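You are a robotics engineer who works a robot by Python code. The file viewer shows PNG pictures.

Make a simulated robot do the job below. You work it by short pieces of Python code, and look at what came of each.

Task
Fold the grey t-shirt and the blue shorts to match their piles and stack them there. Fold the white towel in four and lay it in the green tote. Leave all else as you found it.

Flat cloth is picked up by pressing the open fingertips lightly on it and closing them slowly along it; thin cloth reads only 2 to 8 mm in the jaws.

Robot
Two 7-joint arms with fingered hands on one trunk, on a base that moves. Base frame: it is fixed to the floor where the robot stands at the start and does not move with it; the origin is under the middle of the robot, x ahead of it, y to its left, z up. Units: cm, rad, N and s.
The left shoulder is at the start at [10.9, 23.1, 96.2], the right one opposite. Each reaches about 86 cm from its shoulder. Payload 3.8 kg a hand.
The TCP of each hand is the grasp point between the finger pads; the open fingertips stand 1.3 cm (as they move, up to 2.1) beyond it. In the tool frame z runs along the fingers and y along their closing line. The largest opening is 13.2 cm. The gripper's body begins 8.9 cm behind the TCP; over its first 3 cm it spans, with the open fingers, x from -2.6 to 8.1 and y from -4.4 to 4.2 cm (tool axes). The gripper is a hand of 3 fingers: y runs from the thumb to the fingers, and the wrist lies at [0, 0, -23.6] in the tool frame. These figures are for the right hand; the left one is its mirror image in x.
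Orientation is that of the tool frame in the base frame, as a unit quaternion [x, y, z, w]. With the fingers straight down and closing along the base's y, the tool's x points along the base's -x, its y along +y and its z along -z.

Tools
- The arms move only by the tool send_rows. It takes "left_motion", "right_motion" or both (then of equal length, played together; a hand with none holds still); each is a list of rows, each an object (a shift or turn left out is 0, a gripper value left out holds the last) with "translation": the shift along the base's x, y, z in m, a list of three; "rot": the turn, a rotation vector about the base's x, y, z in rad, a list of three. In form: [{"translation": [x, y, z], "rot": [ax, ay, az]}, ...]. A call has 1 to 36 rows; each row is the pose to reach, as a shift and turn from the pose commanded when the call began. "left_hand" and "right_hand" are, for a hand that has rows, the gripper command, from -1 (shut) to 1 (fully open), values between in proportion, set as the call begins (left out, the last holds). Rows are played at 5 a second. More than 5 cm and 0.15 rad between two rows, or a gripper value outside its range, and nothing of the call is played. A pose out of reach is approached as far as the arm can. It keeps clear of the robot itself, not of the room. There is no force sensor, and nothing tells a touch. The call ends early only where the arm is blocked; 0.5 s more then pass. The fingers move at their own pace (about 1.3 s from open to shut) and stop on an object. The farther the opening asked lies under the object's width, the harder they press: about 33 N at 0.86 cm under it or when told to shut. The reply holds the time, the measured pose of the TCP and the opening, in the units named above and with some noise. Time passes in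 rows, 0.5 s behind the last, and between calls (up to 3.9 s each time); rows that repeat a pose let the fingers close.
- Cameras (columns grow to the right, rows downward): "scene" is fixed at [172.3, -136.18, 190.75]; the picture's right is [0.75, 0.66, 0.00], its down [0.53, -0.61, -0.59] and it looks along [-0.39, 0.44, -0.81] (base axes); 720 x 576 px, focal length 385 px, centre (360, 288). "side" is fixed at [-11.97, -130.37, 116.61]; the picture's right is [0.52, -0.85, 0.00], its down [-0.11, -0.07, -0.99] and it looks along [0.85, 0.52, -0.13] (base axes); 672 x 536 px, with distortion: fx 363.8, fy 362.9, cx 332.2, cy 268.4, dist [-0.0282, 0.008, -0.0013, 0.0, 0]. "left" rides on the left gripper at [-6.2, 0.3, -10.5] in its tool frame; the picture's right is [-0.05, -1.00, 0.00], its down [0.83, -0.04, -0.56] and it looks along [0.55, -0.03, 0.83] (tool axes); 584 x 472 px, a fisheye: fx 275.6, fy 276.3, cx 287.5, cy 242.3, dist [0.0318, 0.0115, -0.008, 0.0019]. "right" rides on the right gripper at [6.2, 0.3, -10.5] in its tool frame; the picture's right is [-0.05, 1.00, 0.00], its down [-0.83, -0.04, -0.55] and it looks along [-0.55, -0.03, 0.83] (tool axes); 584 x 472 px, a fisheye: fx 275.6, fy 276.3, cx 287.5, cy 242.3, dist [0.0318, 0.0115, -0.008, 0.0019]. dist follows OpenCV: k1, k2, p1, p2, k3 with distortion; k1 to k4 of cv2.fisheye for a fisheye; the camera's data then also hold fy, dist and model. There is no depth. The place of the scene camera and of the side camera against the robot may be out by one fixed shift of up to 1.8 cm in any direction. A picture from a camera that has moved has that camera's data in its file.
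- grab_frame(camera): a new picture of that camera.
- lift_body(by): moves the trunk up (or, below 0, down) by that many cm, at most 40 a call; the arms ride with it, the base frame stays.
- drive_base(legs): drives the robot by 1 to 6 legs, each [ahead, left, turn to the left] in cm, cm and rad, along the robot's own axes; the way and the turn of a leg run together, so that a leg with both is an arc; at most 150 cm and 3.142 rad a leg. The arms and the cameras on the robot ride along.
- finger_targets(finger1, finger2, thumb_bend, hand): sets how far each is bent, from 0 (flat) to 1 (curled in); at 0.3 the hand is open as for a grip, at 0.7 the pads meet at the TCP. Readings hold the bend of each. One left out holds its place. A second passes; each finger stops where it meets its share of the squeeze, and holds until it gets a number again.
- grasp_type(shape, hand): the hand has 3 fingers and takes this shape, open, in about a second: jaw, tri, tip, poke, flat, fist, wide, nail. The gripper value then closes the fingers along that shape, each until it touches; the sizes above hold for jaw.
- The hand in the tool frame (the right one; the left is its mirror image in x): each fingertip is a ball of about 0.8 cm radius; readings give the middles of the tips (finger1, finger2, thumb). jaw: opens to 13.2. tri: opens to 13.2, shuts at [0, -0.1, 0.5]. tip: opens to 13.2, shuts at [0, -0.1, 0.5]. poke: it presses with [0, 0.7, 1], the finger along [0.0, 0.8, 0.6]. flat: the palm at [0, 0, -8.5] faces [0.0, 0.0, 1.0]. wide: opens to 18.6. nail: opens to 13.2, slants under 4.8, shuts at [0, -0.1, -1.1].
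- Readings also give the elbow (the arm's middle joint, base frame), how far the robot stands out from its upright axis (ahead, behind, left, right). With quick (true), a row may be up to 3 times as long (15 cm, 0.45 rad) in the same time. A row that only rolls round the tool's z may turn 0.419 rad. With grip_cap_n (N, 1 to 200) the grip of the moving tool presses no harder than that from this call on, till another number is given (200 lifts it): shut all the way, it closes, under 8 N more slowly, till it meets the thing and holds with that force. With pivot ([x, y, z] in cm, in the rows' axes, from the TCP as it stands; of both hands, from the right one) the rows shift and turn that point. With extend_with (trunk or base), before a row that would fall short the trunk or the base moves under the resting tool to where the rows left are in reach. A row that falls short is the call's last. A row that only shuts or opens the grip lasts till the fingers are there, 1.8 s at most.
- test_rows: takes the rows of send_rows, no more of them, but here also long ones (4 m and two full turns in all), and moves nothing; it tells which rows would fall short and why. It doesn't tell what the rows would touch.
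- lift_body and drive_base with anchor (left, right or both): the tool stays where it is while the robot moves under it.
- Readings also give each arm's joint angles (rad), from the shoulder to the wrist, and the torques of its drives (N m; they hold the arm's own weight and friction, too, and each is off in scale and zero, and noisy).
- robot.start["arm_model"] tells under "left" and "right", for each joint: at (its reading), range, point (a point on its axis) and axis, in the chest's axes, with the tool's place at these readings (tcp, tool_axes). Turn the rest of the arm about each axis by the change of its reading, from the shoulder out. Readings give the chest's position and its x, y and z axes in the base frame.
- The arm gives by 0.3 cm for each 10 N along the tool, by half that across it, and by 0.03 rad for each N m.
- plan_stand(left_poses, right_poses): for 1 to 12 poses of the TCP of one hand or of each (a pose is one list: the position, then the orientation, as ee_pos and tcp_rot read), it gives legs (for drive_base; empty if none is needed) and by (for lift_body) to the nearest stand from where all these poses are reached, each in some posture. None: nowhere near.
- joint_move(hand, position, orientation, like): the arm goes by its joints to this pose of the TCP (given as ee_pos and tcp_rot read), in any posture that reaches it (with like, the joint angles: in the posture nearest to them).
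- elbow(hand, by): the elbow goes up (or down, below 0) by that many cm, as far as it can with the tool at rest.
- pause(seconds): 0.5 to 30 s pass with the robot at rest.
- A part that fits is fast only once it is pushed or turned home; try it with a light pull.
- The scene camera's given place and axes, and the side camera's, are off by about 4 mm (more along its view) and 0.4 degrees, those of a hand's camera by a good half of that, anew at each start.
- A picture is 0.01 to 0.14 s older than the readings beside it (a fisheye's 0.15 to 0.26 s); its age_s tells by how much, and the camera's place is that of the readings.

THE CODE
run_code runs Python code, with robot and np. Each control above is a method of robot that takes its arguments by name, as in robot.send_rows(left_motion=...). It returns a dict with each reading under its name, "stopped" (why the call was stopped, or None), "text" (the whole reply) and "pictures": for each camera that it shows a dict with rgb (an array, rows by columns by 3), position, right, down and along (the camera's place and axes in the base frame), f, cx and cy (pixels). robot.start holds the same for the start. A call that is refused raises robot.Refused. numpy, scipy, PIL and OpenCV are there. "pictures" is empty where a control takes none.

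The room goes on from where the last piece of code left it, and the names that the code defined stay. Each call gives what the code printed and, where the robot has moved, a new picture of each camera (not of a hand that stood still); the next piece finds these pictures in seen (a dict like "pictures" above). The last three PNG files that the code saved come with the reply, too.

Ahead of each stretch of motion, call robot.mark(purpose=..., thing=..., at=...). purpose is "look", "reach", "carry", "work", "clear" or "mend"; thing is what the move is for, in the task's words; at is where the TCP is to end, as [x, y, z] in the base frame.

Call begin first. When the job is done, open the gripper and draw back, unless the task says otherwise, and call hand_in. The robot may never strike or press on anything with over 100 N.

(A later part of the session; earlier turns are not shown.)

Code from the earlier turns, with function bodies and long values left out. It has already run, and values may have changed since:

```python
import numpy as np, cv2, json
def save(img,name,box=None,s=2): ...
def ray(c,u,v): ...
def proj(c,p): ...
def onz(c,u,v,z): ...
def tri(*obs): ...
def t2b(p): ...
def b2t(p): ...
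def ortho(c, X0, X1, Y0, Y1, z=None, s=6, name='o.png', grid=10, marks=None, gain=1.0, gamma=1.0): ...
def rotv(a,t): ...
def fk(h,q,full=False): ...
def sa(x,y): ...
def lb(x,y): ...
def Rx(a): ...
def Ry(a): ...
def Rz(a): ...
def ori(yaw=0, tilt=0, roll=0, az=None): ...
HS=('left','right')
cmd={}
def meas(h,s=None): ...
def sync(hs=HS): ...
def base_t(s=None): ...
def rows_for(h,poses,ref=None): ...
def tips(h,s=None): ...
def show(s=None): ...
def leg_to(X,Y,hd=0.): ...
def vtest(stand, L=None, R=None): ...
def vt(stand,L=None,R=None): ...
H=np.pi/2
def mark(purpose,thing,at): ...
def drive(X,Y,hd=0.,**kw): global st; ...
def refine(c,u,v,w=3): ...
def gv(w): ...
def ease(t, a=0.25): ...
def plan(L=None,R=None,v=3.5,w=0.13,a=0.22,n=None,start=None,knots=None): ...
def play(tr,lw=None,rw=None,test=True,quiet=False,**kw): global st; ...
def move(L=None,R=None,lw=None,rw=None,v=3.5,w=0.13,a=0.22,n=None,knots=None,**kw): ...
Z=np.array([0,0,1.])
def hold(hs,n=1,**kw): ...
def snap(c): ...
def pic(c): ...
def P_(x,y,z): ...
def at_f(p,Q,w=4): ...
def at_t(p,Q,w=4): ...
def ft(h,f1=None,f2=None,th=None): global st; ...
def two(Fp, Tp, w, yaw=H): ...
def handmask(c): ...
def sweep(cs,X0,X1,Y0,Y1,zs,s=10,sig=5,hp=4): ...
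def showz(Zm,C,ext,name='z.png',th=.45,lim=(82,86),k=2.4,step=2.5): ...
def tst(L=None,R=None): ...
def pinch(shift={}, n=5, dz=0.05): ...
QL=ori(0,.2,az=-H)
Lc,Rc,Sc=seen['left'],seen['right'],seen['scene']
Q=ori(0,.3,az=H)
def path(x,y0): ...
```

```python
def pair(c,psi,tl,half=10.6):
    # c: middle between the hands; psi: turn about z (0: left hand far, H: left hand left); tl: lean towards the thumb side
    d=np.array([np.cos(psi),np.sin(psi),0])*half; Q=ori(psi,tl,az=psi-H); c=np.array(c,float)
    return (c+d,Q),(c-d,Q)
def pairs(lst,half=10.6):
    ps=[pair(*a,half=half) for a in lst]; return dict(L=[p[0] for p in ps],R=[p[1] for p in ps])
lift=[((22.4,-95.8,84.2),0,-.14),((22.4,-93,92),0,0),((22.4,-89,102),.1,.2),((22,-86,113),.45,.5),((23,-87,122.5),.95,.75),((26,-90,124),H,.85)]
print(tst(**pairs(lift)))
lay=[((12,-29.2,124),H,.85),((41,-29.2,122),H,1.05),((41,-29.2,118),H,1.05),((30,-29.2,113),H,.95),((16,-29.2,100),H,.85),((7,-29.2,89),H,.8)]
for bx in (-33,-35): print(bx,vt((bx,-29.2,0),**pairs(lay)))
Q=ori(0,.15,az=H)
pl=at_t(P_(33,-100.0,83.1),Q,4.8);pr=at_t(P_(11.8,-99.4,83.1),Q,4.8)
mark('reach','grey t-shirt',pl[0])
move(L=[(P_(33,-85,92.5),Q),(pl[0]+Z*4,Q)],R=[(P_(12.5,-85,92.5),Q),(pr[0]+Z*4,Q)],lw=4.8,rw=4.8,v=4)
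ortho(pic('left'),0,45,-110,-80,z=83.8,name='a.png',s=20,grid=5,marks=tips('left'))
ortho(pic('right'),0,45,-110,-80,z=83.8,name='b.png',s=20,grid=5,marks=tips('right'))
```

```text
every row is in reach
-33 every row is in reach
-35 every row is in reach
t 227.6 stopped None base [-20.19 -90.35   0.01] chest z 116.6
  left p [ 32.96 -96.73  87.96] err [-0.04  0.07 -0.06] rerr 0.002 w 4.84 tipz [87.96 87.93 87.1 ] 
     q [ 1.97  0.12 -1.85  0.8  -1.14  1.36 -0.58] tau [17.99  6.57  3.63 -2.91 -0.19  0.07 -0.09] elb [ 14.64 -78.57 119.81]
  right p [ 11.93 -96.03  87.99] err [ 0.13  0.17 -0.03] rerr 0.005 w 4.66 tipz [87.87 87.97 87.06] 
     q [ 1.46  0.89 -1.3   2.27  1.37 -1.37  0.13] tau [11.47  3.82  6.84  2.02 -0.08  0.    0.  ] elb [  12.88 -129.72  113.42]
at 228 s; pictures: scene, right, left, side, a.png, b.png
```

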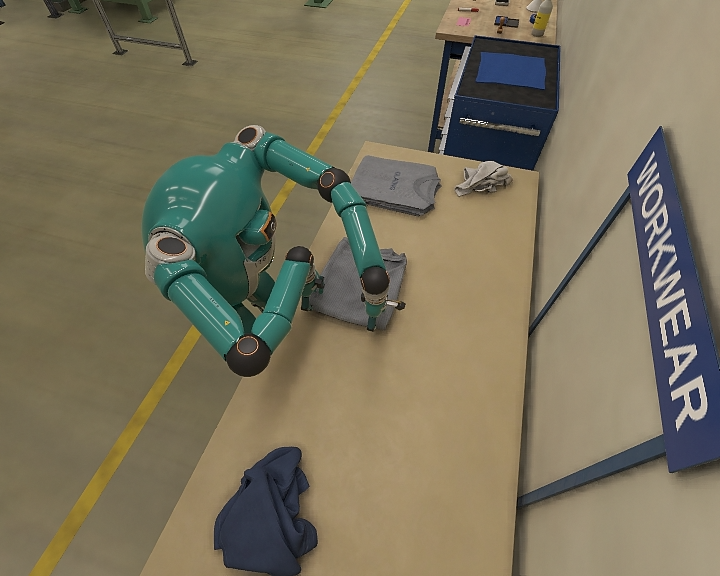

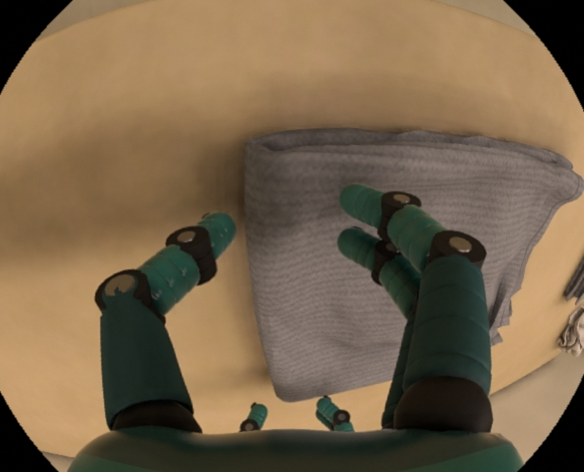

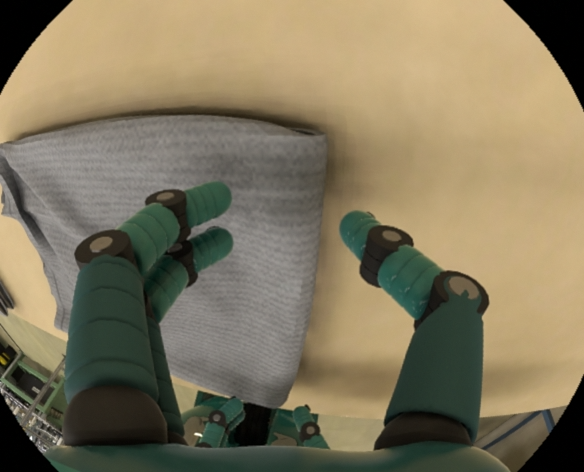

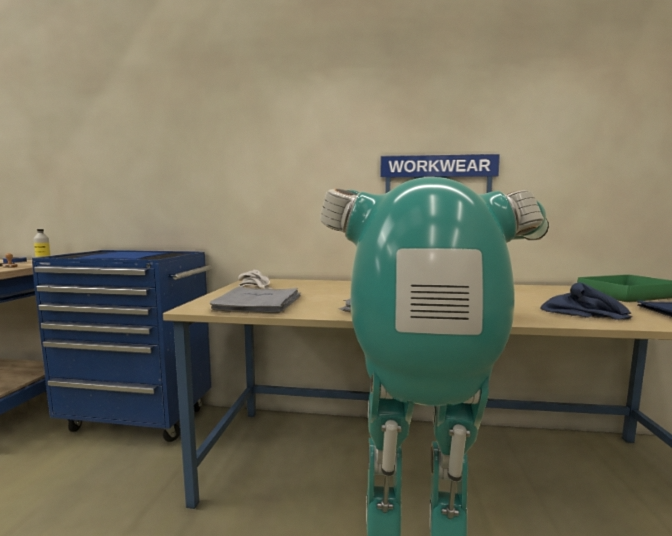

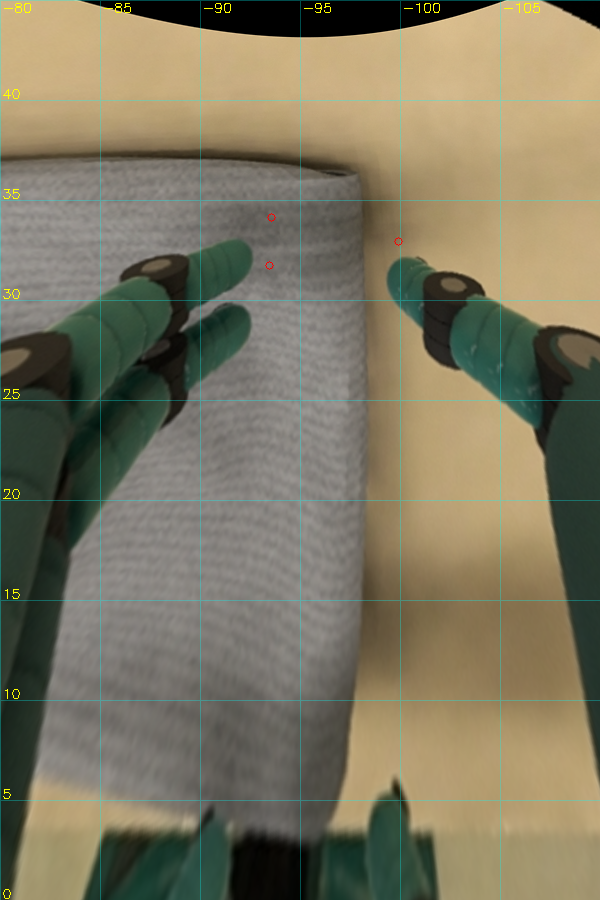

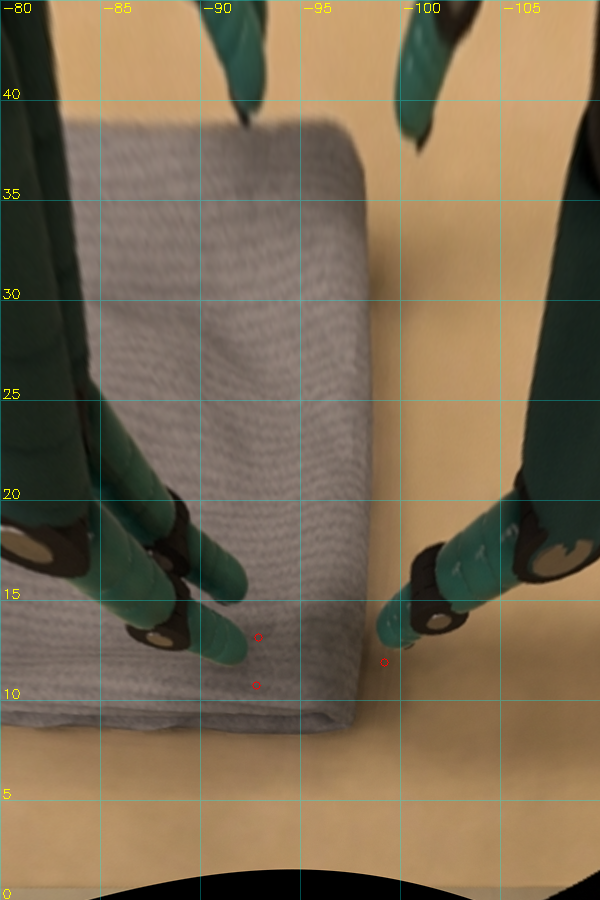

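```python
FL=P_(33,-93.6,84.0);FR=P_(12.1,-93.3,84.0)
def sc(F,w,dz=.92):
    Q=ori(0,np.arcsin(min((dz+.07)/(w+1.75),.35)),az=H); return at_f(F,Q,w)
move(L=[sc(FL,4.8)],R=[sc(FR,4.8)],v=1.5,quiet=True); print(tips('left'),tips('right'))
mark('work','grey t-shirt',FL)
move(L=[sc(FL,2.2)],R=[sc(FR,2.2)],lw=2.2,rw=2.2,n=3,a=.01,grip_cap_n=7,quiet=True); print(tips('left'),tips('right'))
save(pic('left')['rgb'],'a.png',(150,110,450,360),3)
save(pic('right')['rgb'],'b.png',(150,110,450,360),3)
```

```text
[[ 34.2  -93.45  84.  ]
 [ 31.8  -93.48  84.02]
 [ 33.   -99.89  83.18]] [[ 11.03 -93.26  84.04]
 [ 13.47 -93.41  84.06]
 [ 12.23 -99.7   83.15]]
[[ 34.36 -93.54  83.92]
 [ 31.97 -93.7   83.94]
 [ 33.26 -97.04  83.32]] [[ 11.02 -93.44  83.93]
 [ 13.45 -93.48  83.98]
 [ 12.26 -96.53  83.48]]
at 230 s; pictures: scene, right, left, side, a.png, b.png
```

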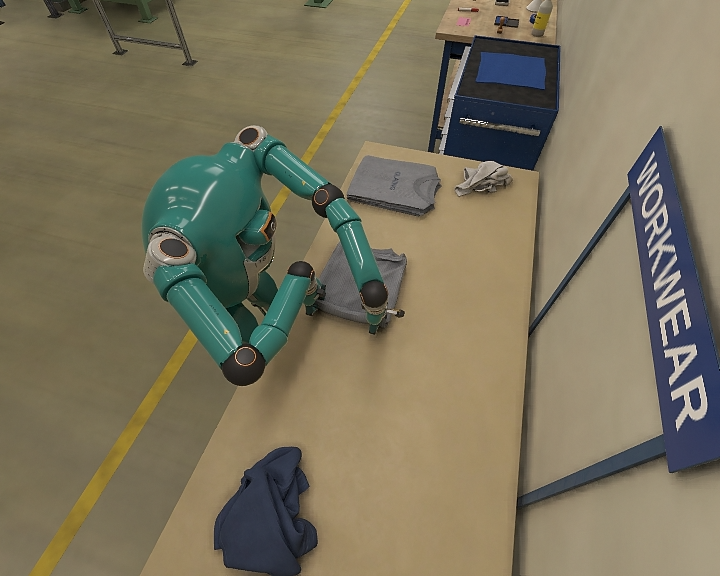

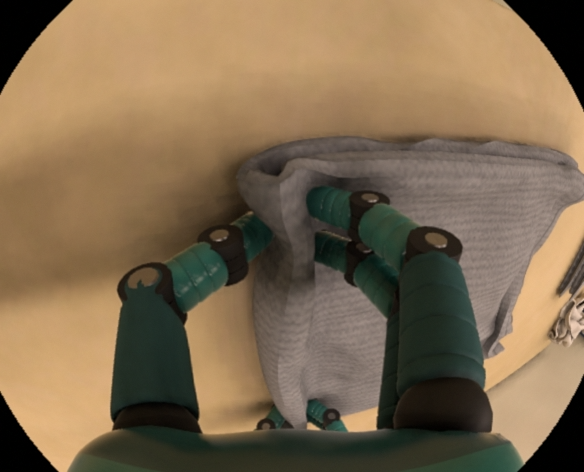

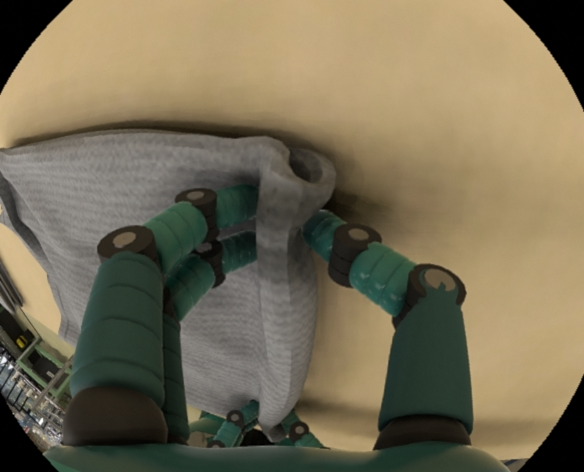

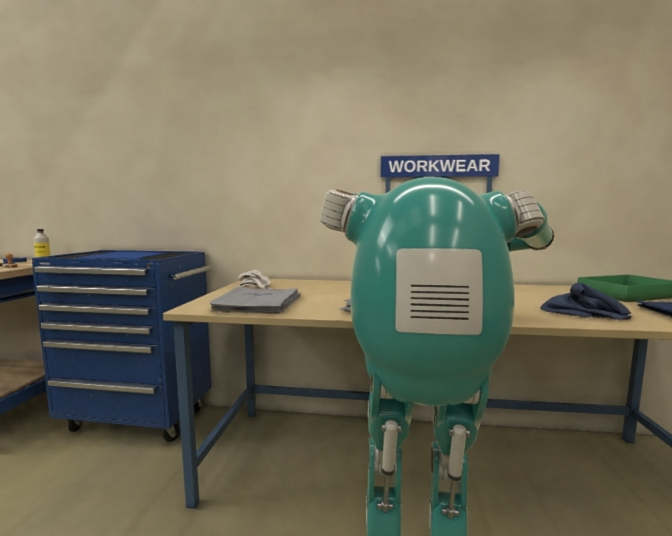

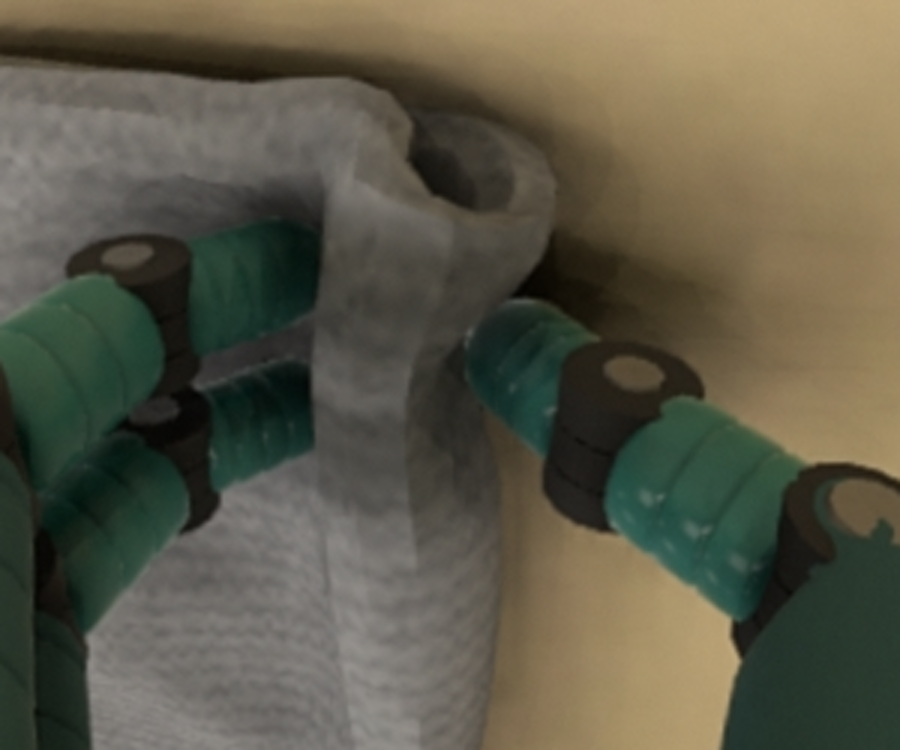

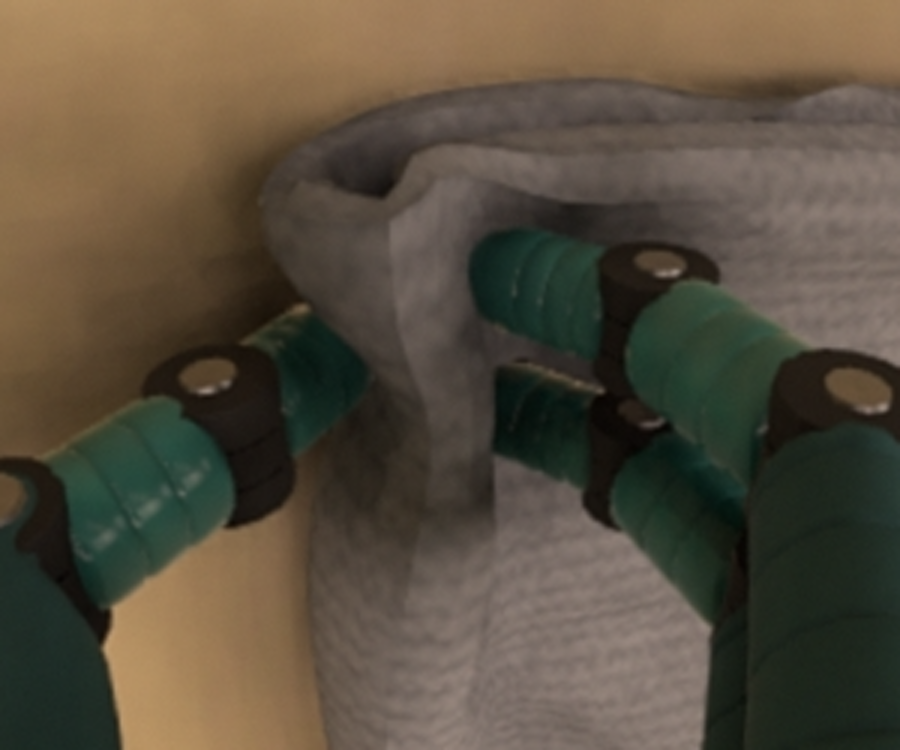

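```python
hold(HS,3,lw=0,rw=0,grip_cap_n=20)
print(cmd['left'][0],cmd['right'][0])
cl,cr=cmd['left'][0],cmd['right'][0]
c0=(cl+cr)/2; half=np.linalg.norm(cl-cr)/2; print(c0,half)
mark('carry','grey t-shirt',P_(7,-18.6,89))
move(**pairs([(c0+P_(0,.7,3),0,-.2),(c0+P_(0,3,10),0,0)],half),v=2)
```

```text
t 231.5 stopped None base [-20.19 -90.35   0.01] chest z 116.6
  left p [ 33.06 -95.57  83.98] err [ 0.06  0.04 -0.02] rerr 0.006 w 1.36 tipz [83.86 83.9  83.73] 
     q [ 1.89 -0.01 -1.91  0.62 -1.19  1.41 -0.63] tau [16.58  5.04  2.58 -2.59 -0.07 -0.11 -0.11] elb [ 13.39 -80.97 116.12]
  right p [ 12.21 -95.12  84.08] err [0.11 0.2  0.08] rerr 0.004 w 1.28 tipz [83.99 83.96 83.65] 
     q [ 1.34  0.9  -1.32  2.24  1.24 -1.24  0.07] tau [ 9.63  4.97  6.36  3.18  0.05 -0.11 -0.03] elb [  11.38 -130.72  110.34]
[ 33.   -95.61  84.  ] [ 12.1  -95.31  84.  ]
[ 22.55 -95.46  84.  ] 10.45107649957649
t 233.4 stopped None base [-20.19 -90.35   0.01] chest z 116.6
  left p [ 33.09 -92.31  94.09] err [0.09 0.16 0.09] rerr 0.002 w 1.1 tipz [93.73 93.7  93.87] 
     q [ 2.05  0.44 -1.81  1.17 -1.09  1.24 -0.56] tau [17.64  5.61  5.24 -3.14 -0.01  0.02 -0.14] elb [ 15.91 -69.38 125.73]
  right p [ 12.27 -92.38  94.07] err [0.18 0.08 0.07] rerr 0.002 w 1.08 tipz [93.65 93.74 93.85] 
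     q [ 1.67  0.7  -1.25  2.14  1.57 -1.57  0.22] tau [12.05  4.6   7.44  1.9  -0.13  0.02 -0.09] elb [  15.79 -122.5   117.43]
at 233 s; pictures: scene, right, left, side
```

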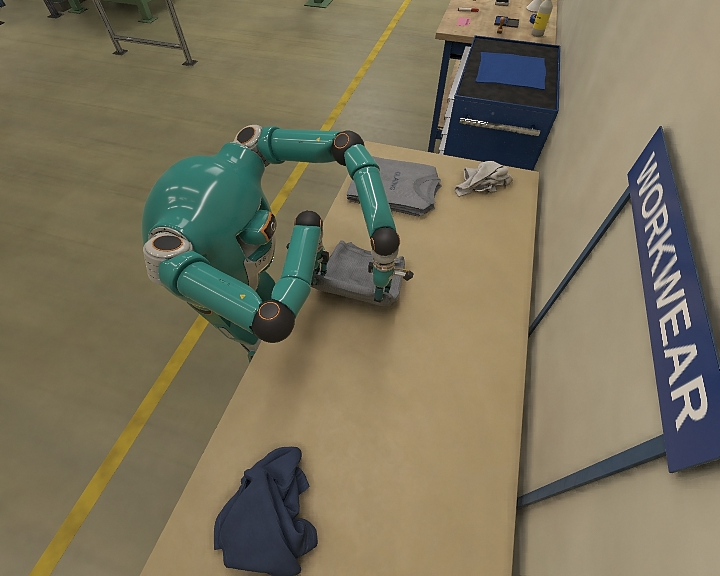

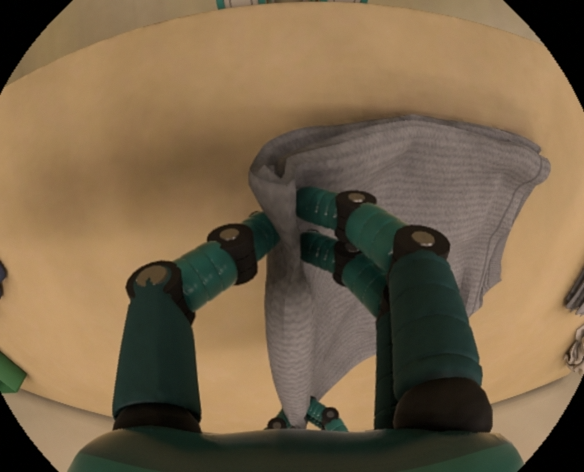

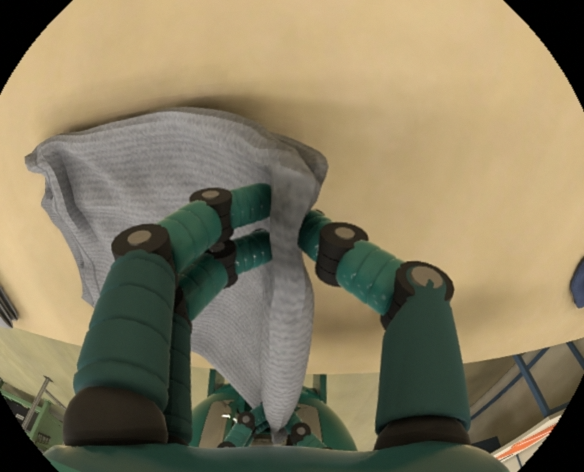

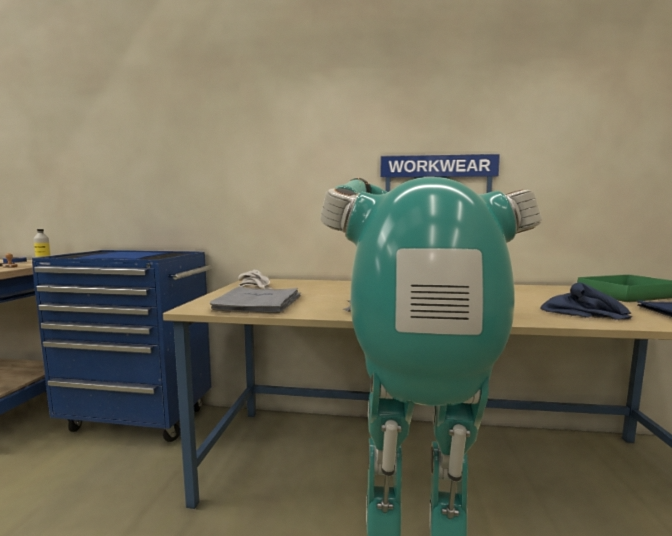

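```python
move(**pairs([((22.5,-89.5,103),.08,.2),((22,-86.5,113.5),.4,.5),((24,-87,122.5),.95,.75),((32,-90,124),H,.9)],half),v=3,w=.11)
```

```text
t 238.6 stopped None base [-20.19 -90.35   0.01] chest z 116.61
  left p [ 32.11 -79.42 123.88] err [ 0.11  0.13 -0.12] rerr 0.006 w 1.07 tipz [122.79 122.86 124.58] 
     q [ 2.63  1.12 -1.83  2.04 -1.73  1.19  1.51] tau [11.12  1.72  4.92 -4.37 -0.92  0.17 -0.06] elb [  1.65 -52.39 141.99]
  right p [  32.09 -100.29  124.02] err [0.09 0.16 0.02] rerr 0.005 w 0.96 tipz [123.02 122.97 124.69] 
     q [ 2.37  1.13 -1.49  2.04  1.33 -1.41 -1.67] tau [10.29  1.81  6.52 -1.7  -1.16 -0.18 -0.06] elb [   5.88 -128.97  137.81]
at 239 s; pictures: scene, right, left, side
```

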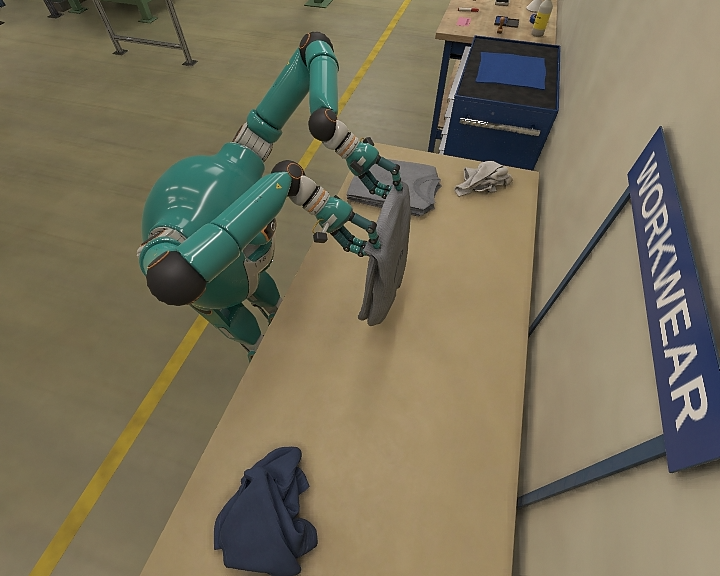

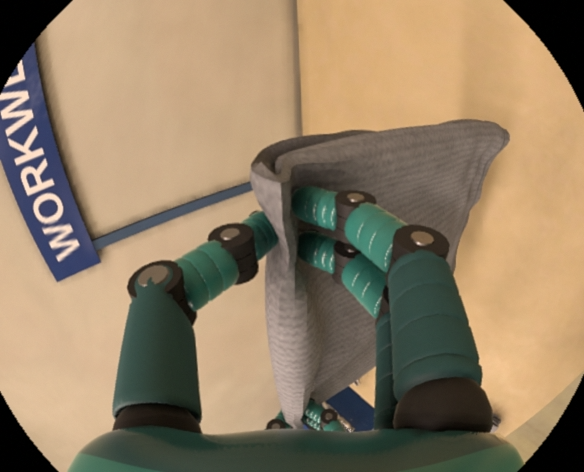

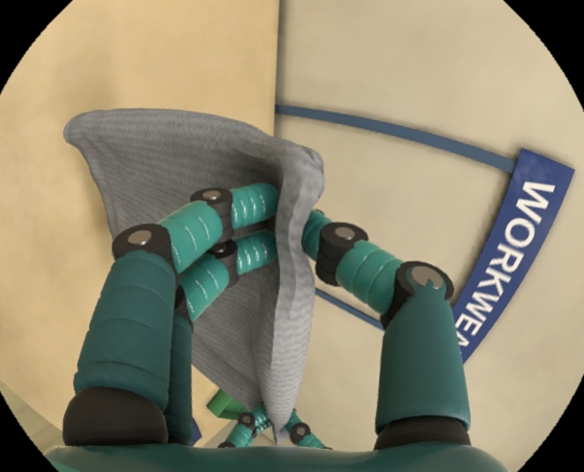

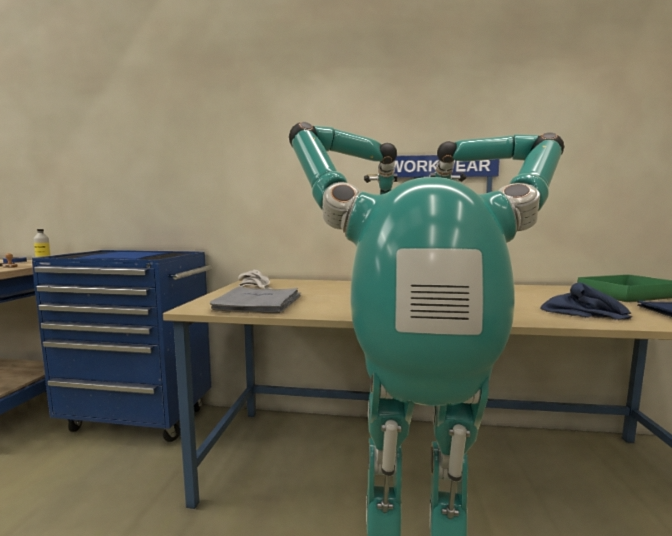

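```python
save(seen['scene']['rgb'],'a.png',(330,170,440,340),6)
for a,b in [((508,133),(359.5,318)),((497,122),(371,325))]:
    p,e=tri((seen['right'],*a),(seen['scene'],*b)); print(b2t(p),np.array(e))
```

```text
[  29.13 -102.6    94.94] [0.24 0.24]
[  31.92 -102.77   92.04] [1.08 1.08]
at 239 s; pictures: a.png
```

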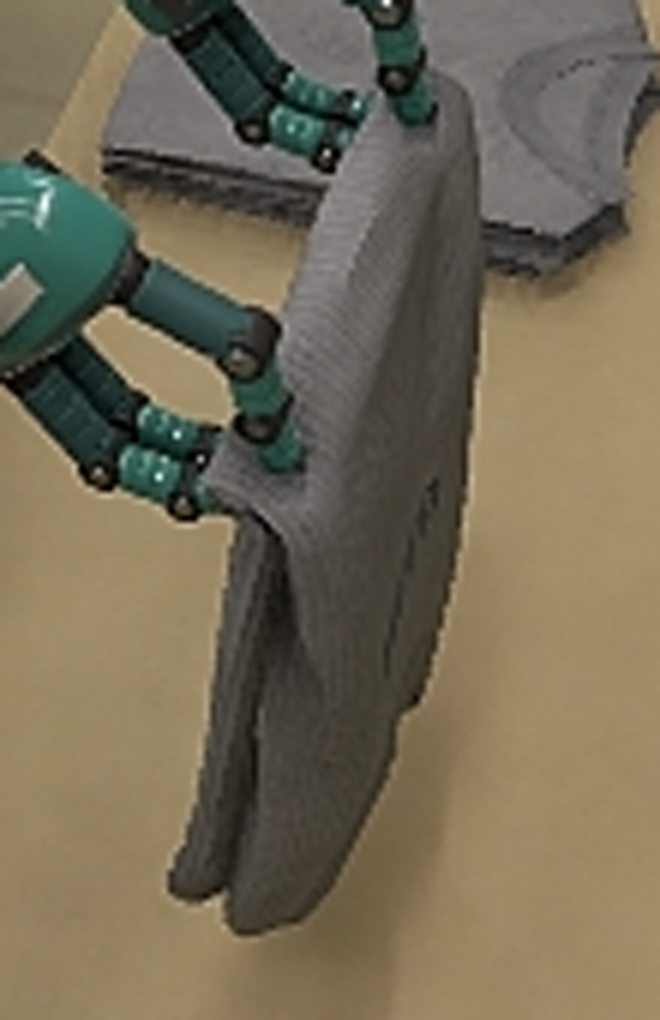

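```python
drive(-34,-29.2)
save(pic('scene')['rgb'],'a.png',(320,90,520,240),5)
save(pic('side')['rgb'],'b.png',(180,180,340,330),5)
```

```text
t 245.5 stopped None base [-34.29 -30.16   0.01] chest z 116.48
  left p [ 17.68 -18.87 123.89] err [0. 0. 0.] rerr 0.000 w 1.07 tipz [122.8  122.87 124.58] 
     q [ 2.63  1.12 -1.83  2.04 -1.73  1.19  1.5 ] tau [11.56  0.93  5.12 -4.59 -0.81  0.16 -0.12] elb [-12.78   8.31 142.16]
  right p [ 17.99 -39.82 123.88] err [0. 0. 0.] rerr 0.000 w 0.96 tipz [122.88 122.83 124.55] 
     q [ 2.37  1.13 -1.49  2.04  1.33 -1.41 -1.67] tau [10.35  2.38  6.86 -1.97 -1.05 -0.06 -0.13] elb [ -8.26 -68.56 137.86]
at 246 s; pictures: scene, right, left, side, a.png, b.png
```

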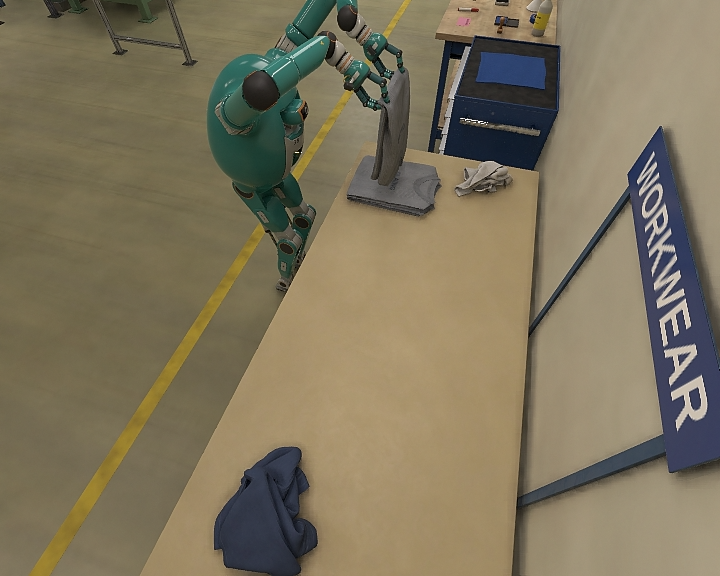

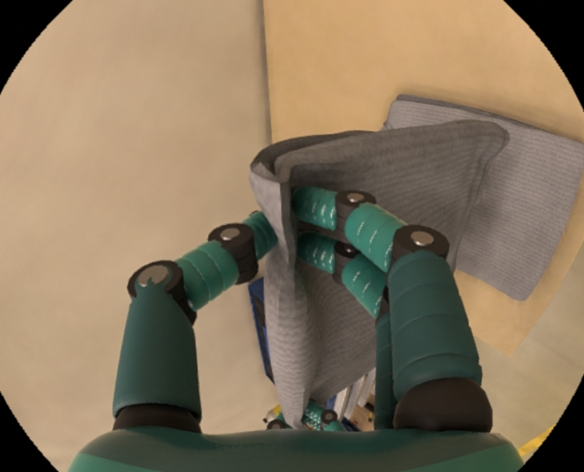

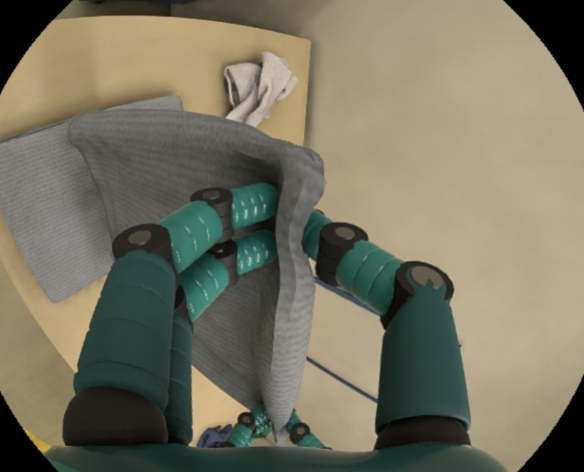

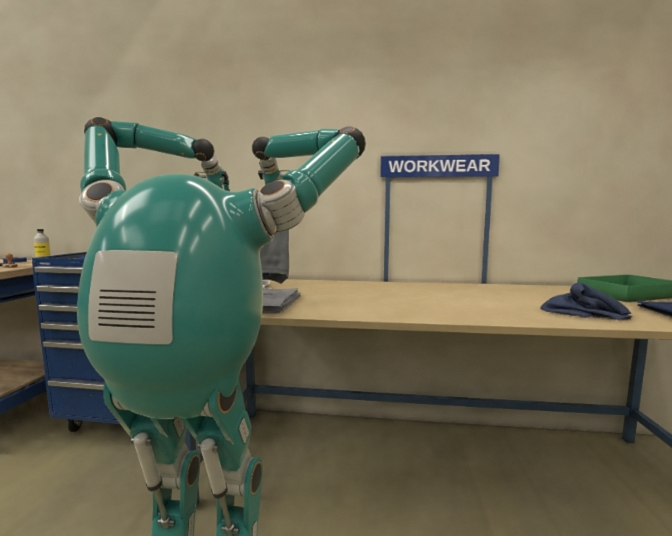

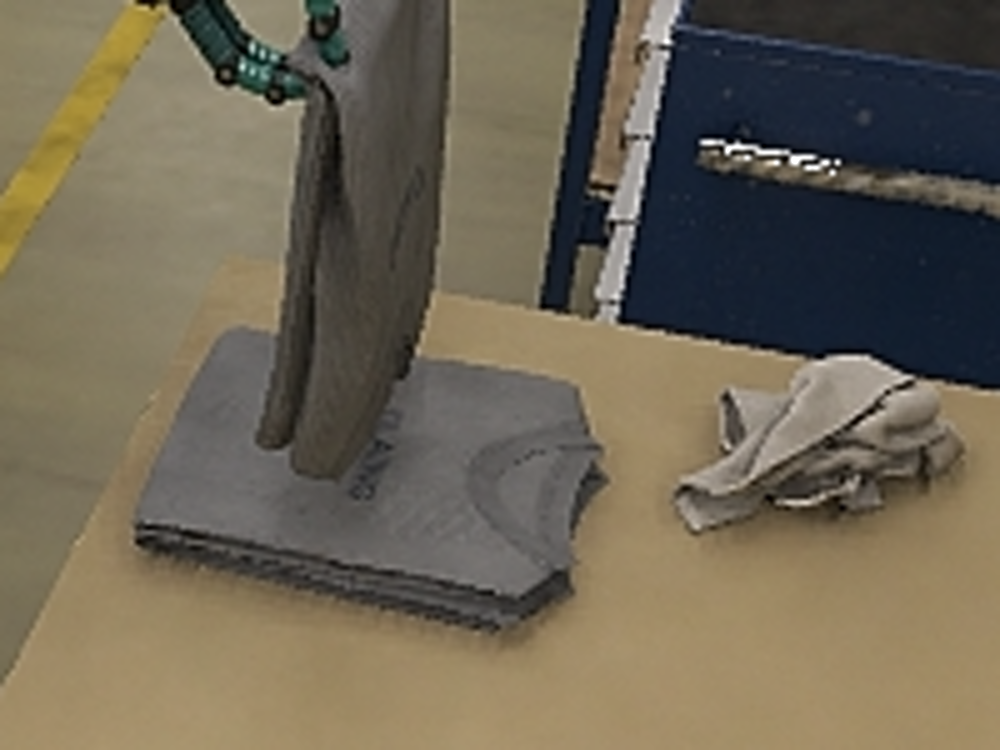

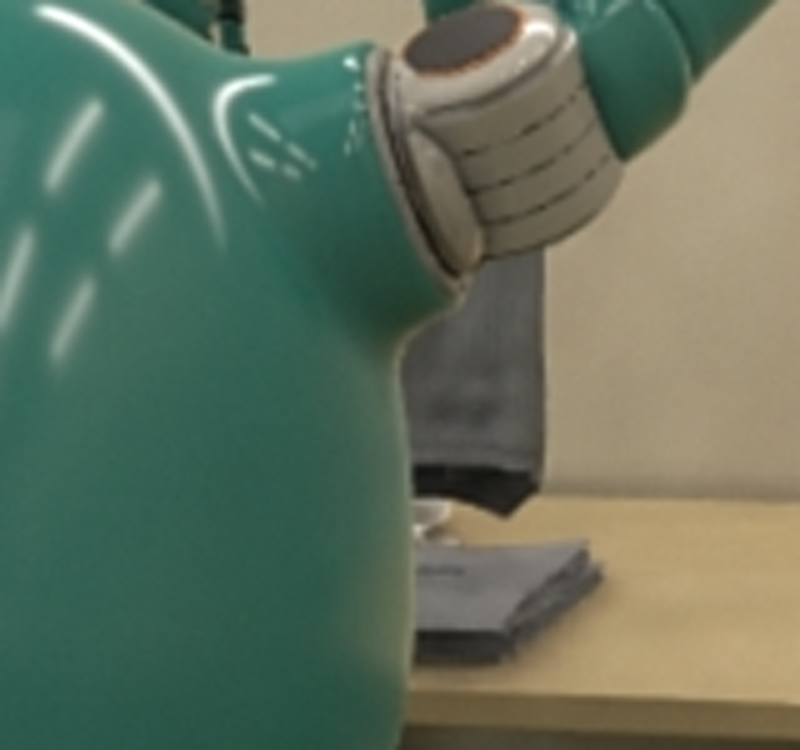

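```python
for a,b in [((281.3,282.8),(386,185.5)),((286.5,273.5),(374,179))]:
    p,e=tri((seen['side'],*a),(seen['scene'],*b)); print(b2t(p),np.array(e))
ortho(seen['left'],0,80,-50,5,z=85.8,name='c.png',s=10,grid=5)
yc=-29.1
move(**pairs([((32,yc,124),H,1.0),((42.5,yc,121.8),H,1.1),((43.3,yc,119),H,1.1),((41,yc,116),H,1.08),((36.5,yc,114),H,1.05),((30,yc,111.5),H,1.0)],half),v=1.8,knots=[6,5,2.5,2.5,3,3.5])
save(pic('scene')['rgb'],'a.png',(320,90,520,240),5)
```

```text
[ 20.4  -39.45  91.5 ] [0.17 0.17]
[ 16.28 -42.7   96.02] [0.24 0.24]
t 252.5 stopped None base [-34.3  -30.15   0.01] chest z 116.43
  left p [ 30.04 -18.48 111.48] err [ 0.04  0.17 -0.02] rerr 0.008 w 1.07 tipz [110.35 110.44 112.26] 
     q [ 2.27  0.96 -1.93  1.84 -2.24  0.97  1.71] tau [15.86  4.15  5.95 -3.39 -0.66  0.28 -0.13] elb [ -4.62   5.56 134.47]
  right p [ 30.   -39.4  111.56] err [0.   0.15 0.06] rerr 0.004 w 0.95 tipz [110.54 110.48 112.32] 
     q [ 2.06  0.97 -1.62  1.83  0.87 -1.18 -1.56] tau [13.77  3.98  7.28 -0.81 -1.11 -0.19 -0.15] elb [ -2.28 -66.01 129.75]
at 253 s; pictures: scene, right, left, side, c.png, a.png
```

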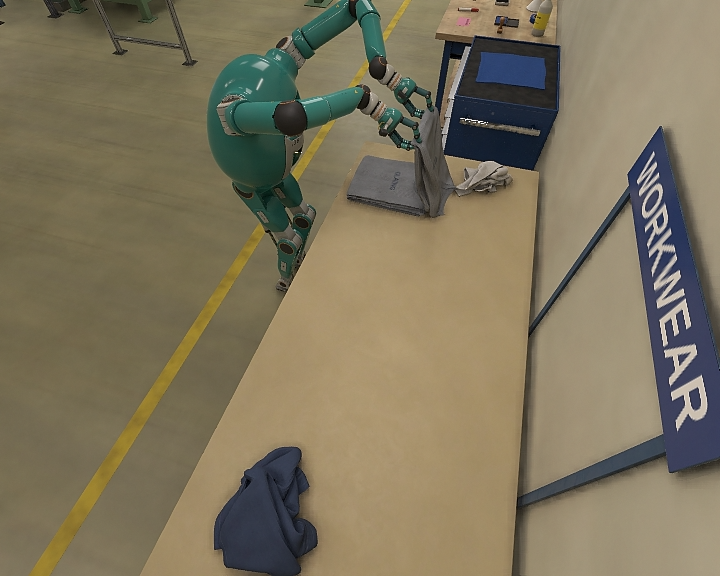

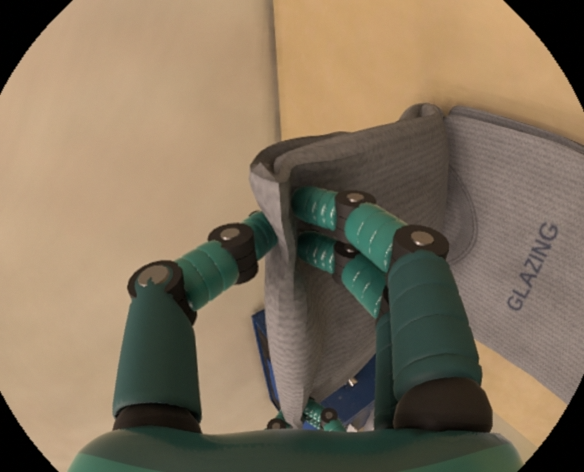

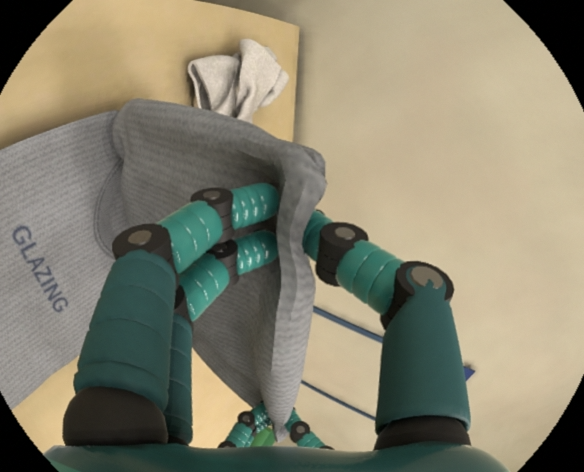

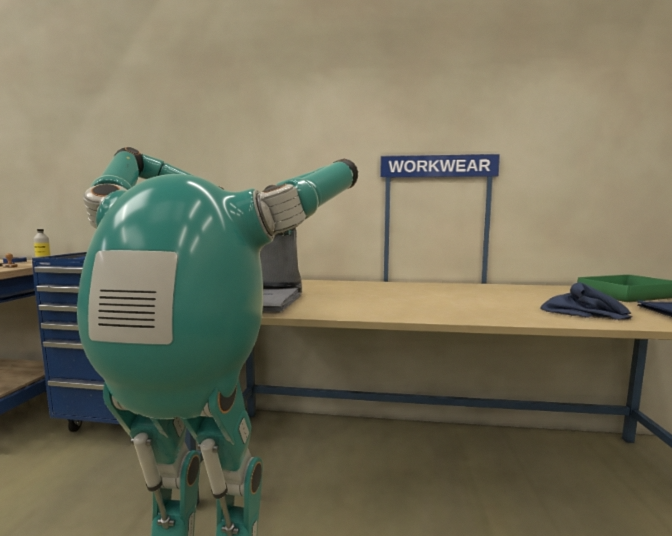

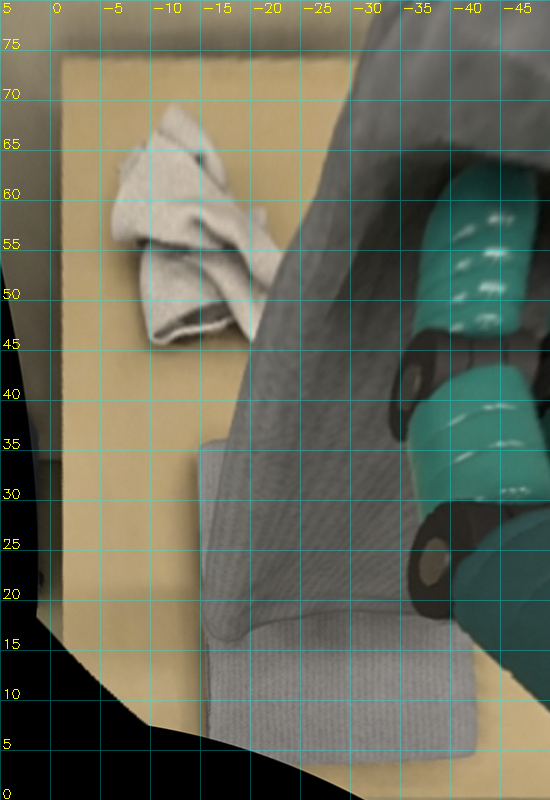

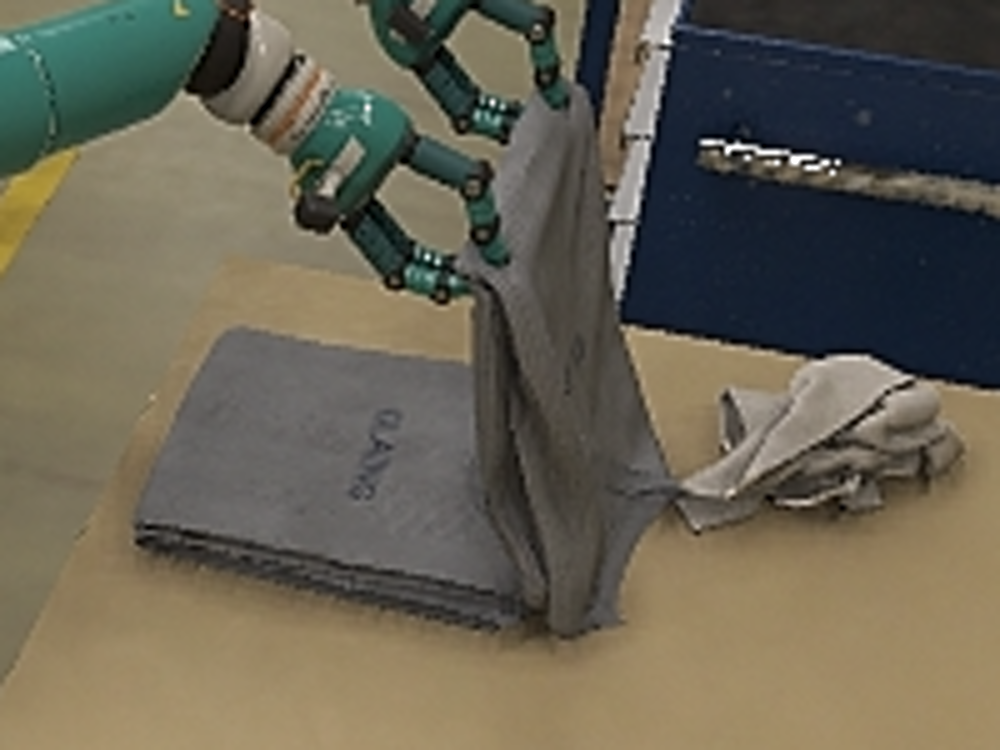

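```python
yc=-28.8
move(**pairs([((22,yc,107.5),H,.95),((14,yc,100),H,.9),((9.5,yc,93),H,.85),((7.6,yc,89.5),H,.85)],half),v=1.8)
save(pic('scene')['rgb'],'a.png',(320,120,480,240),6)
ortho(pic('left'),-5,55,-55,0,z=87,name='b.png',s=13,grid=5)
ortho(pic('right'),-5,55,-55,0,z=87,name='c.png',s=13,grid=5)
```

```text
t 257.9 stopped None base [-34.3  -30.15   0.01] chest z 116.52
  left p [  7.73 -18.24  89.46] err [ 0.13  0.11 -0.04] rerr 0.005 w 0.95 tipz [88.39 88.46 90.11] 
     q [ 1.91  0.76 -2.08  2.45 -2.71  1.52  2.39] tau [12.19  4.13  3.92  0.98 -0.39  0.44 -0.16] elb [  0.58   2.86 123.51]
  right p [  7.5  -39.11  89.69] err [-0.1   0.14  0.19] rerr 0.004 w 0.94 tipz [88.7  88.67 90.31] 
     q [ 1.73  0.76 -1.85  2.43  0.46 -1.66 -0.91] tau [10.91  3.64  5.83  3.06 -0.64 -0.62 -0.09] elb [  1.21 -63.58 118.57]
at 258 s; pictures: scene, right, left, side, a.png, b.png, c.png
```

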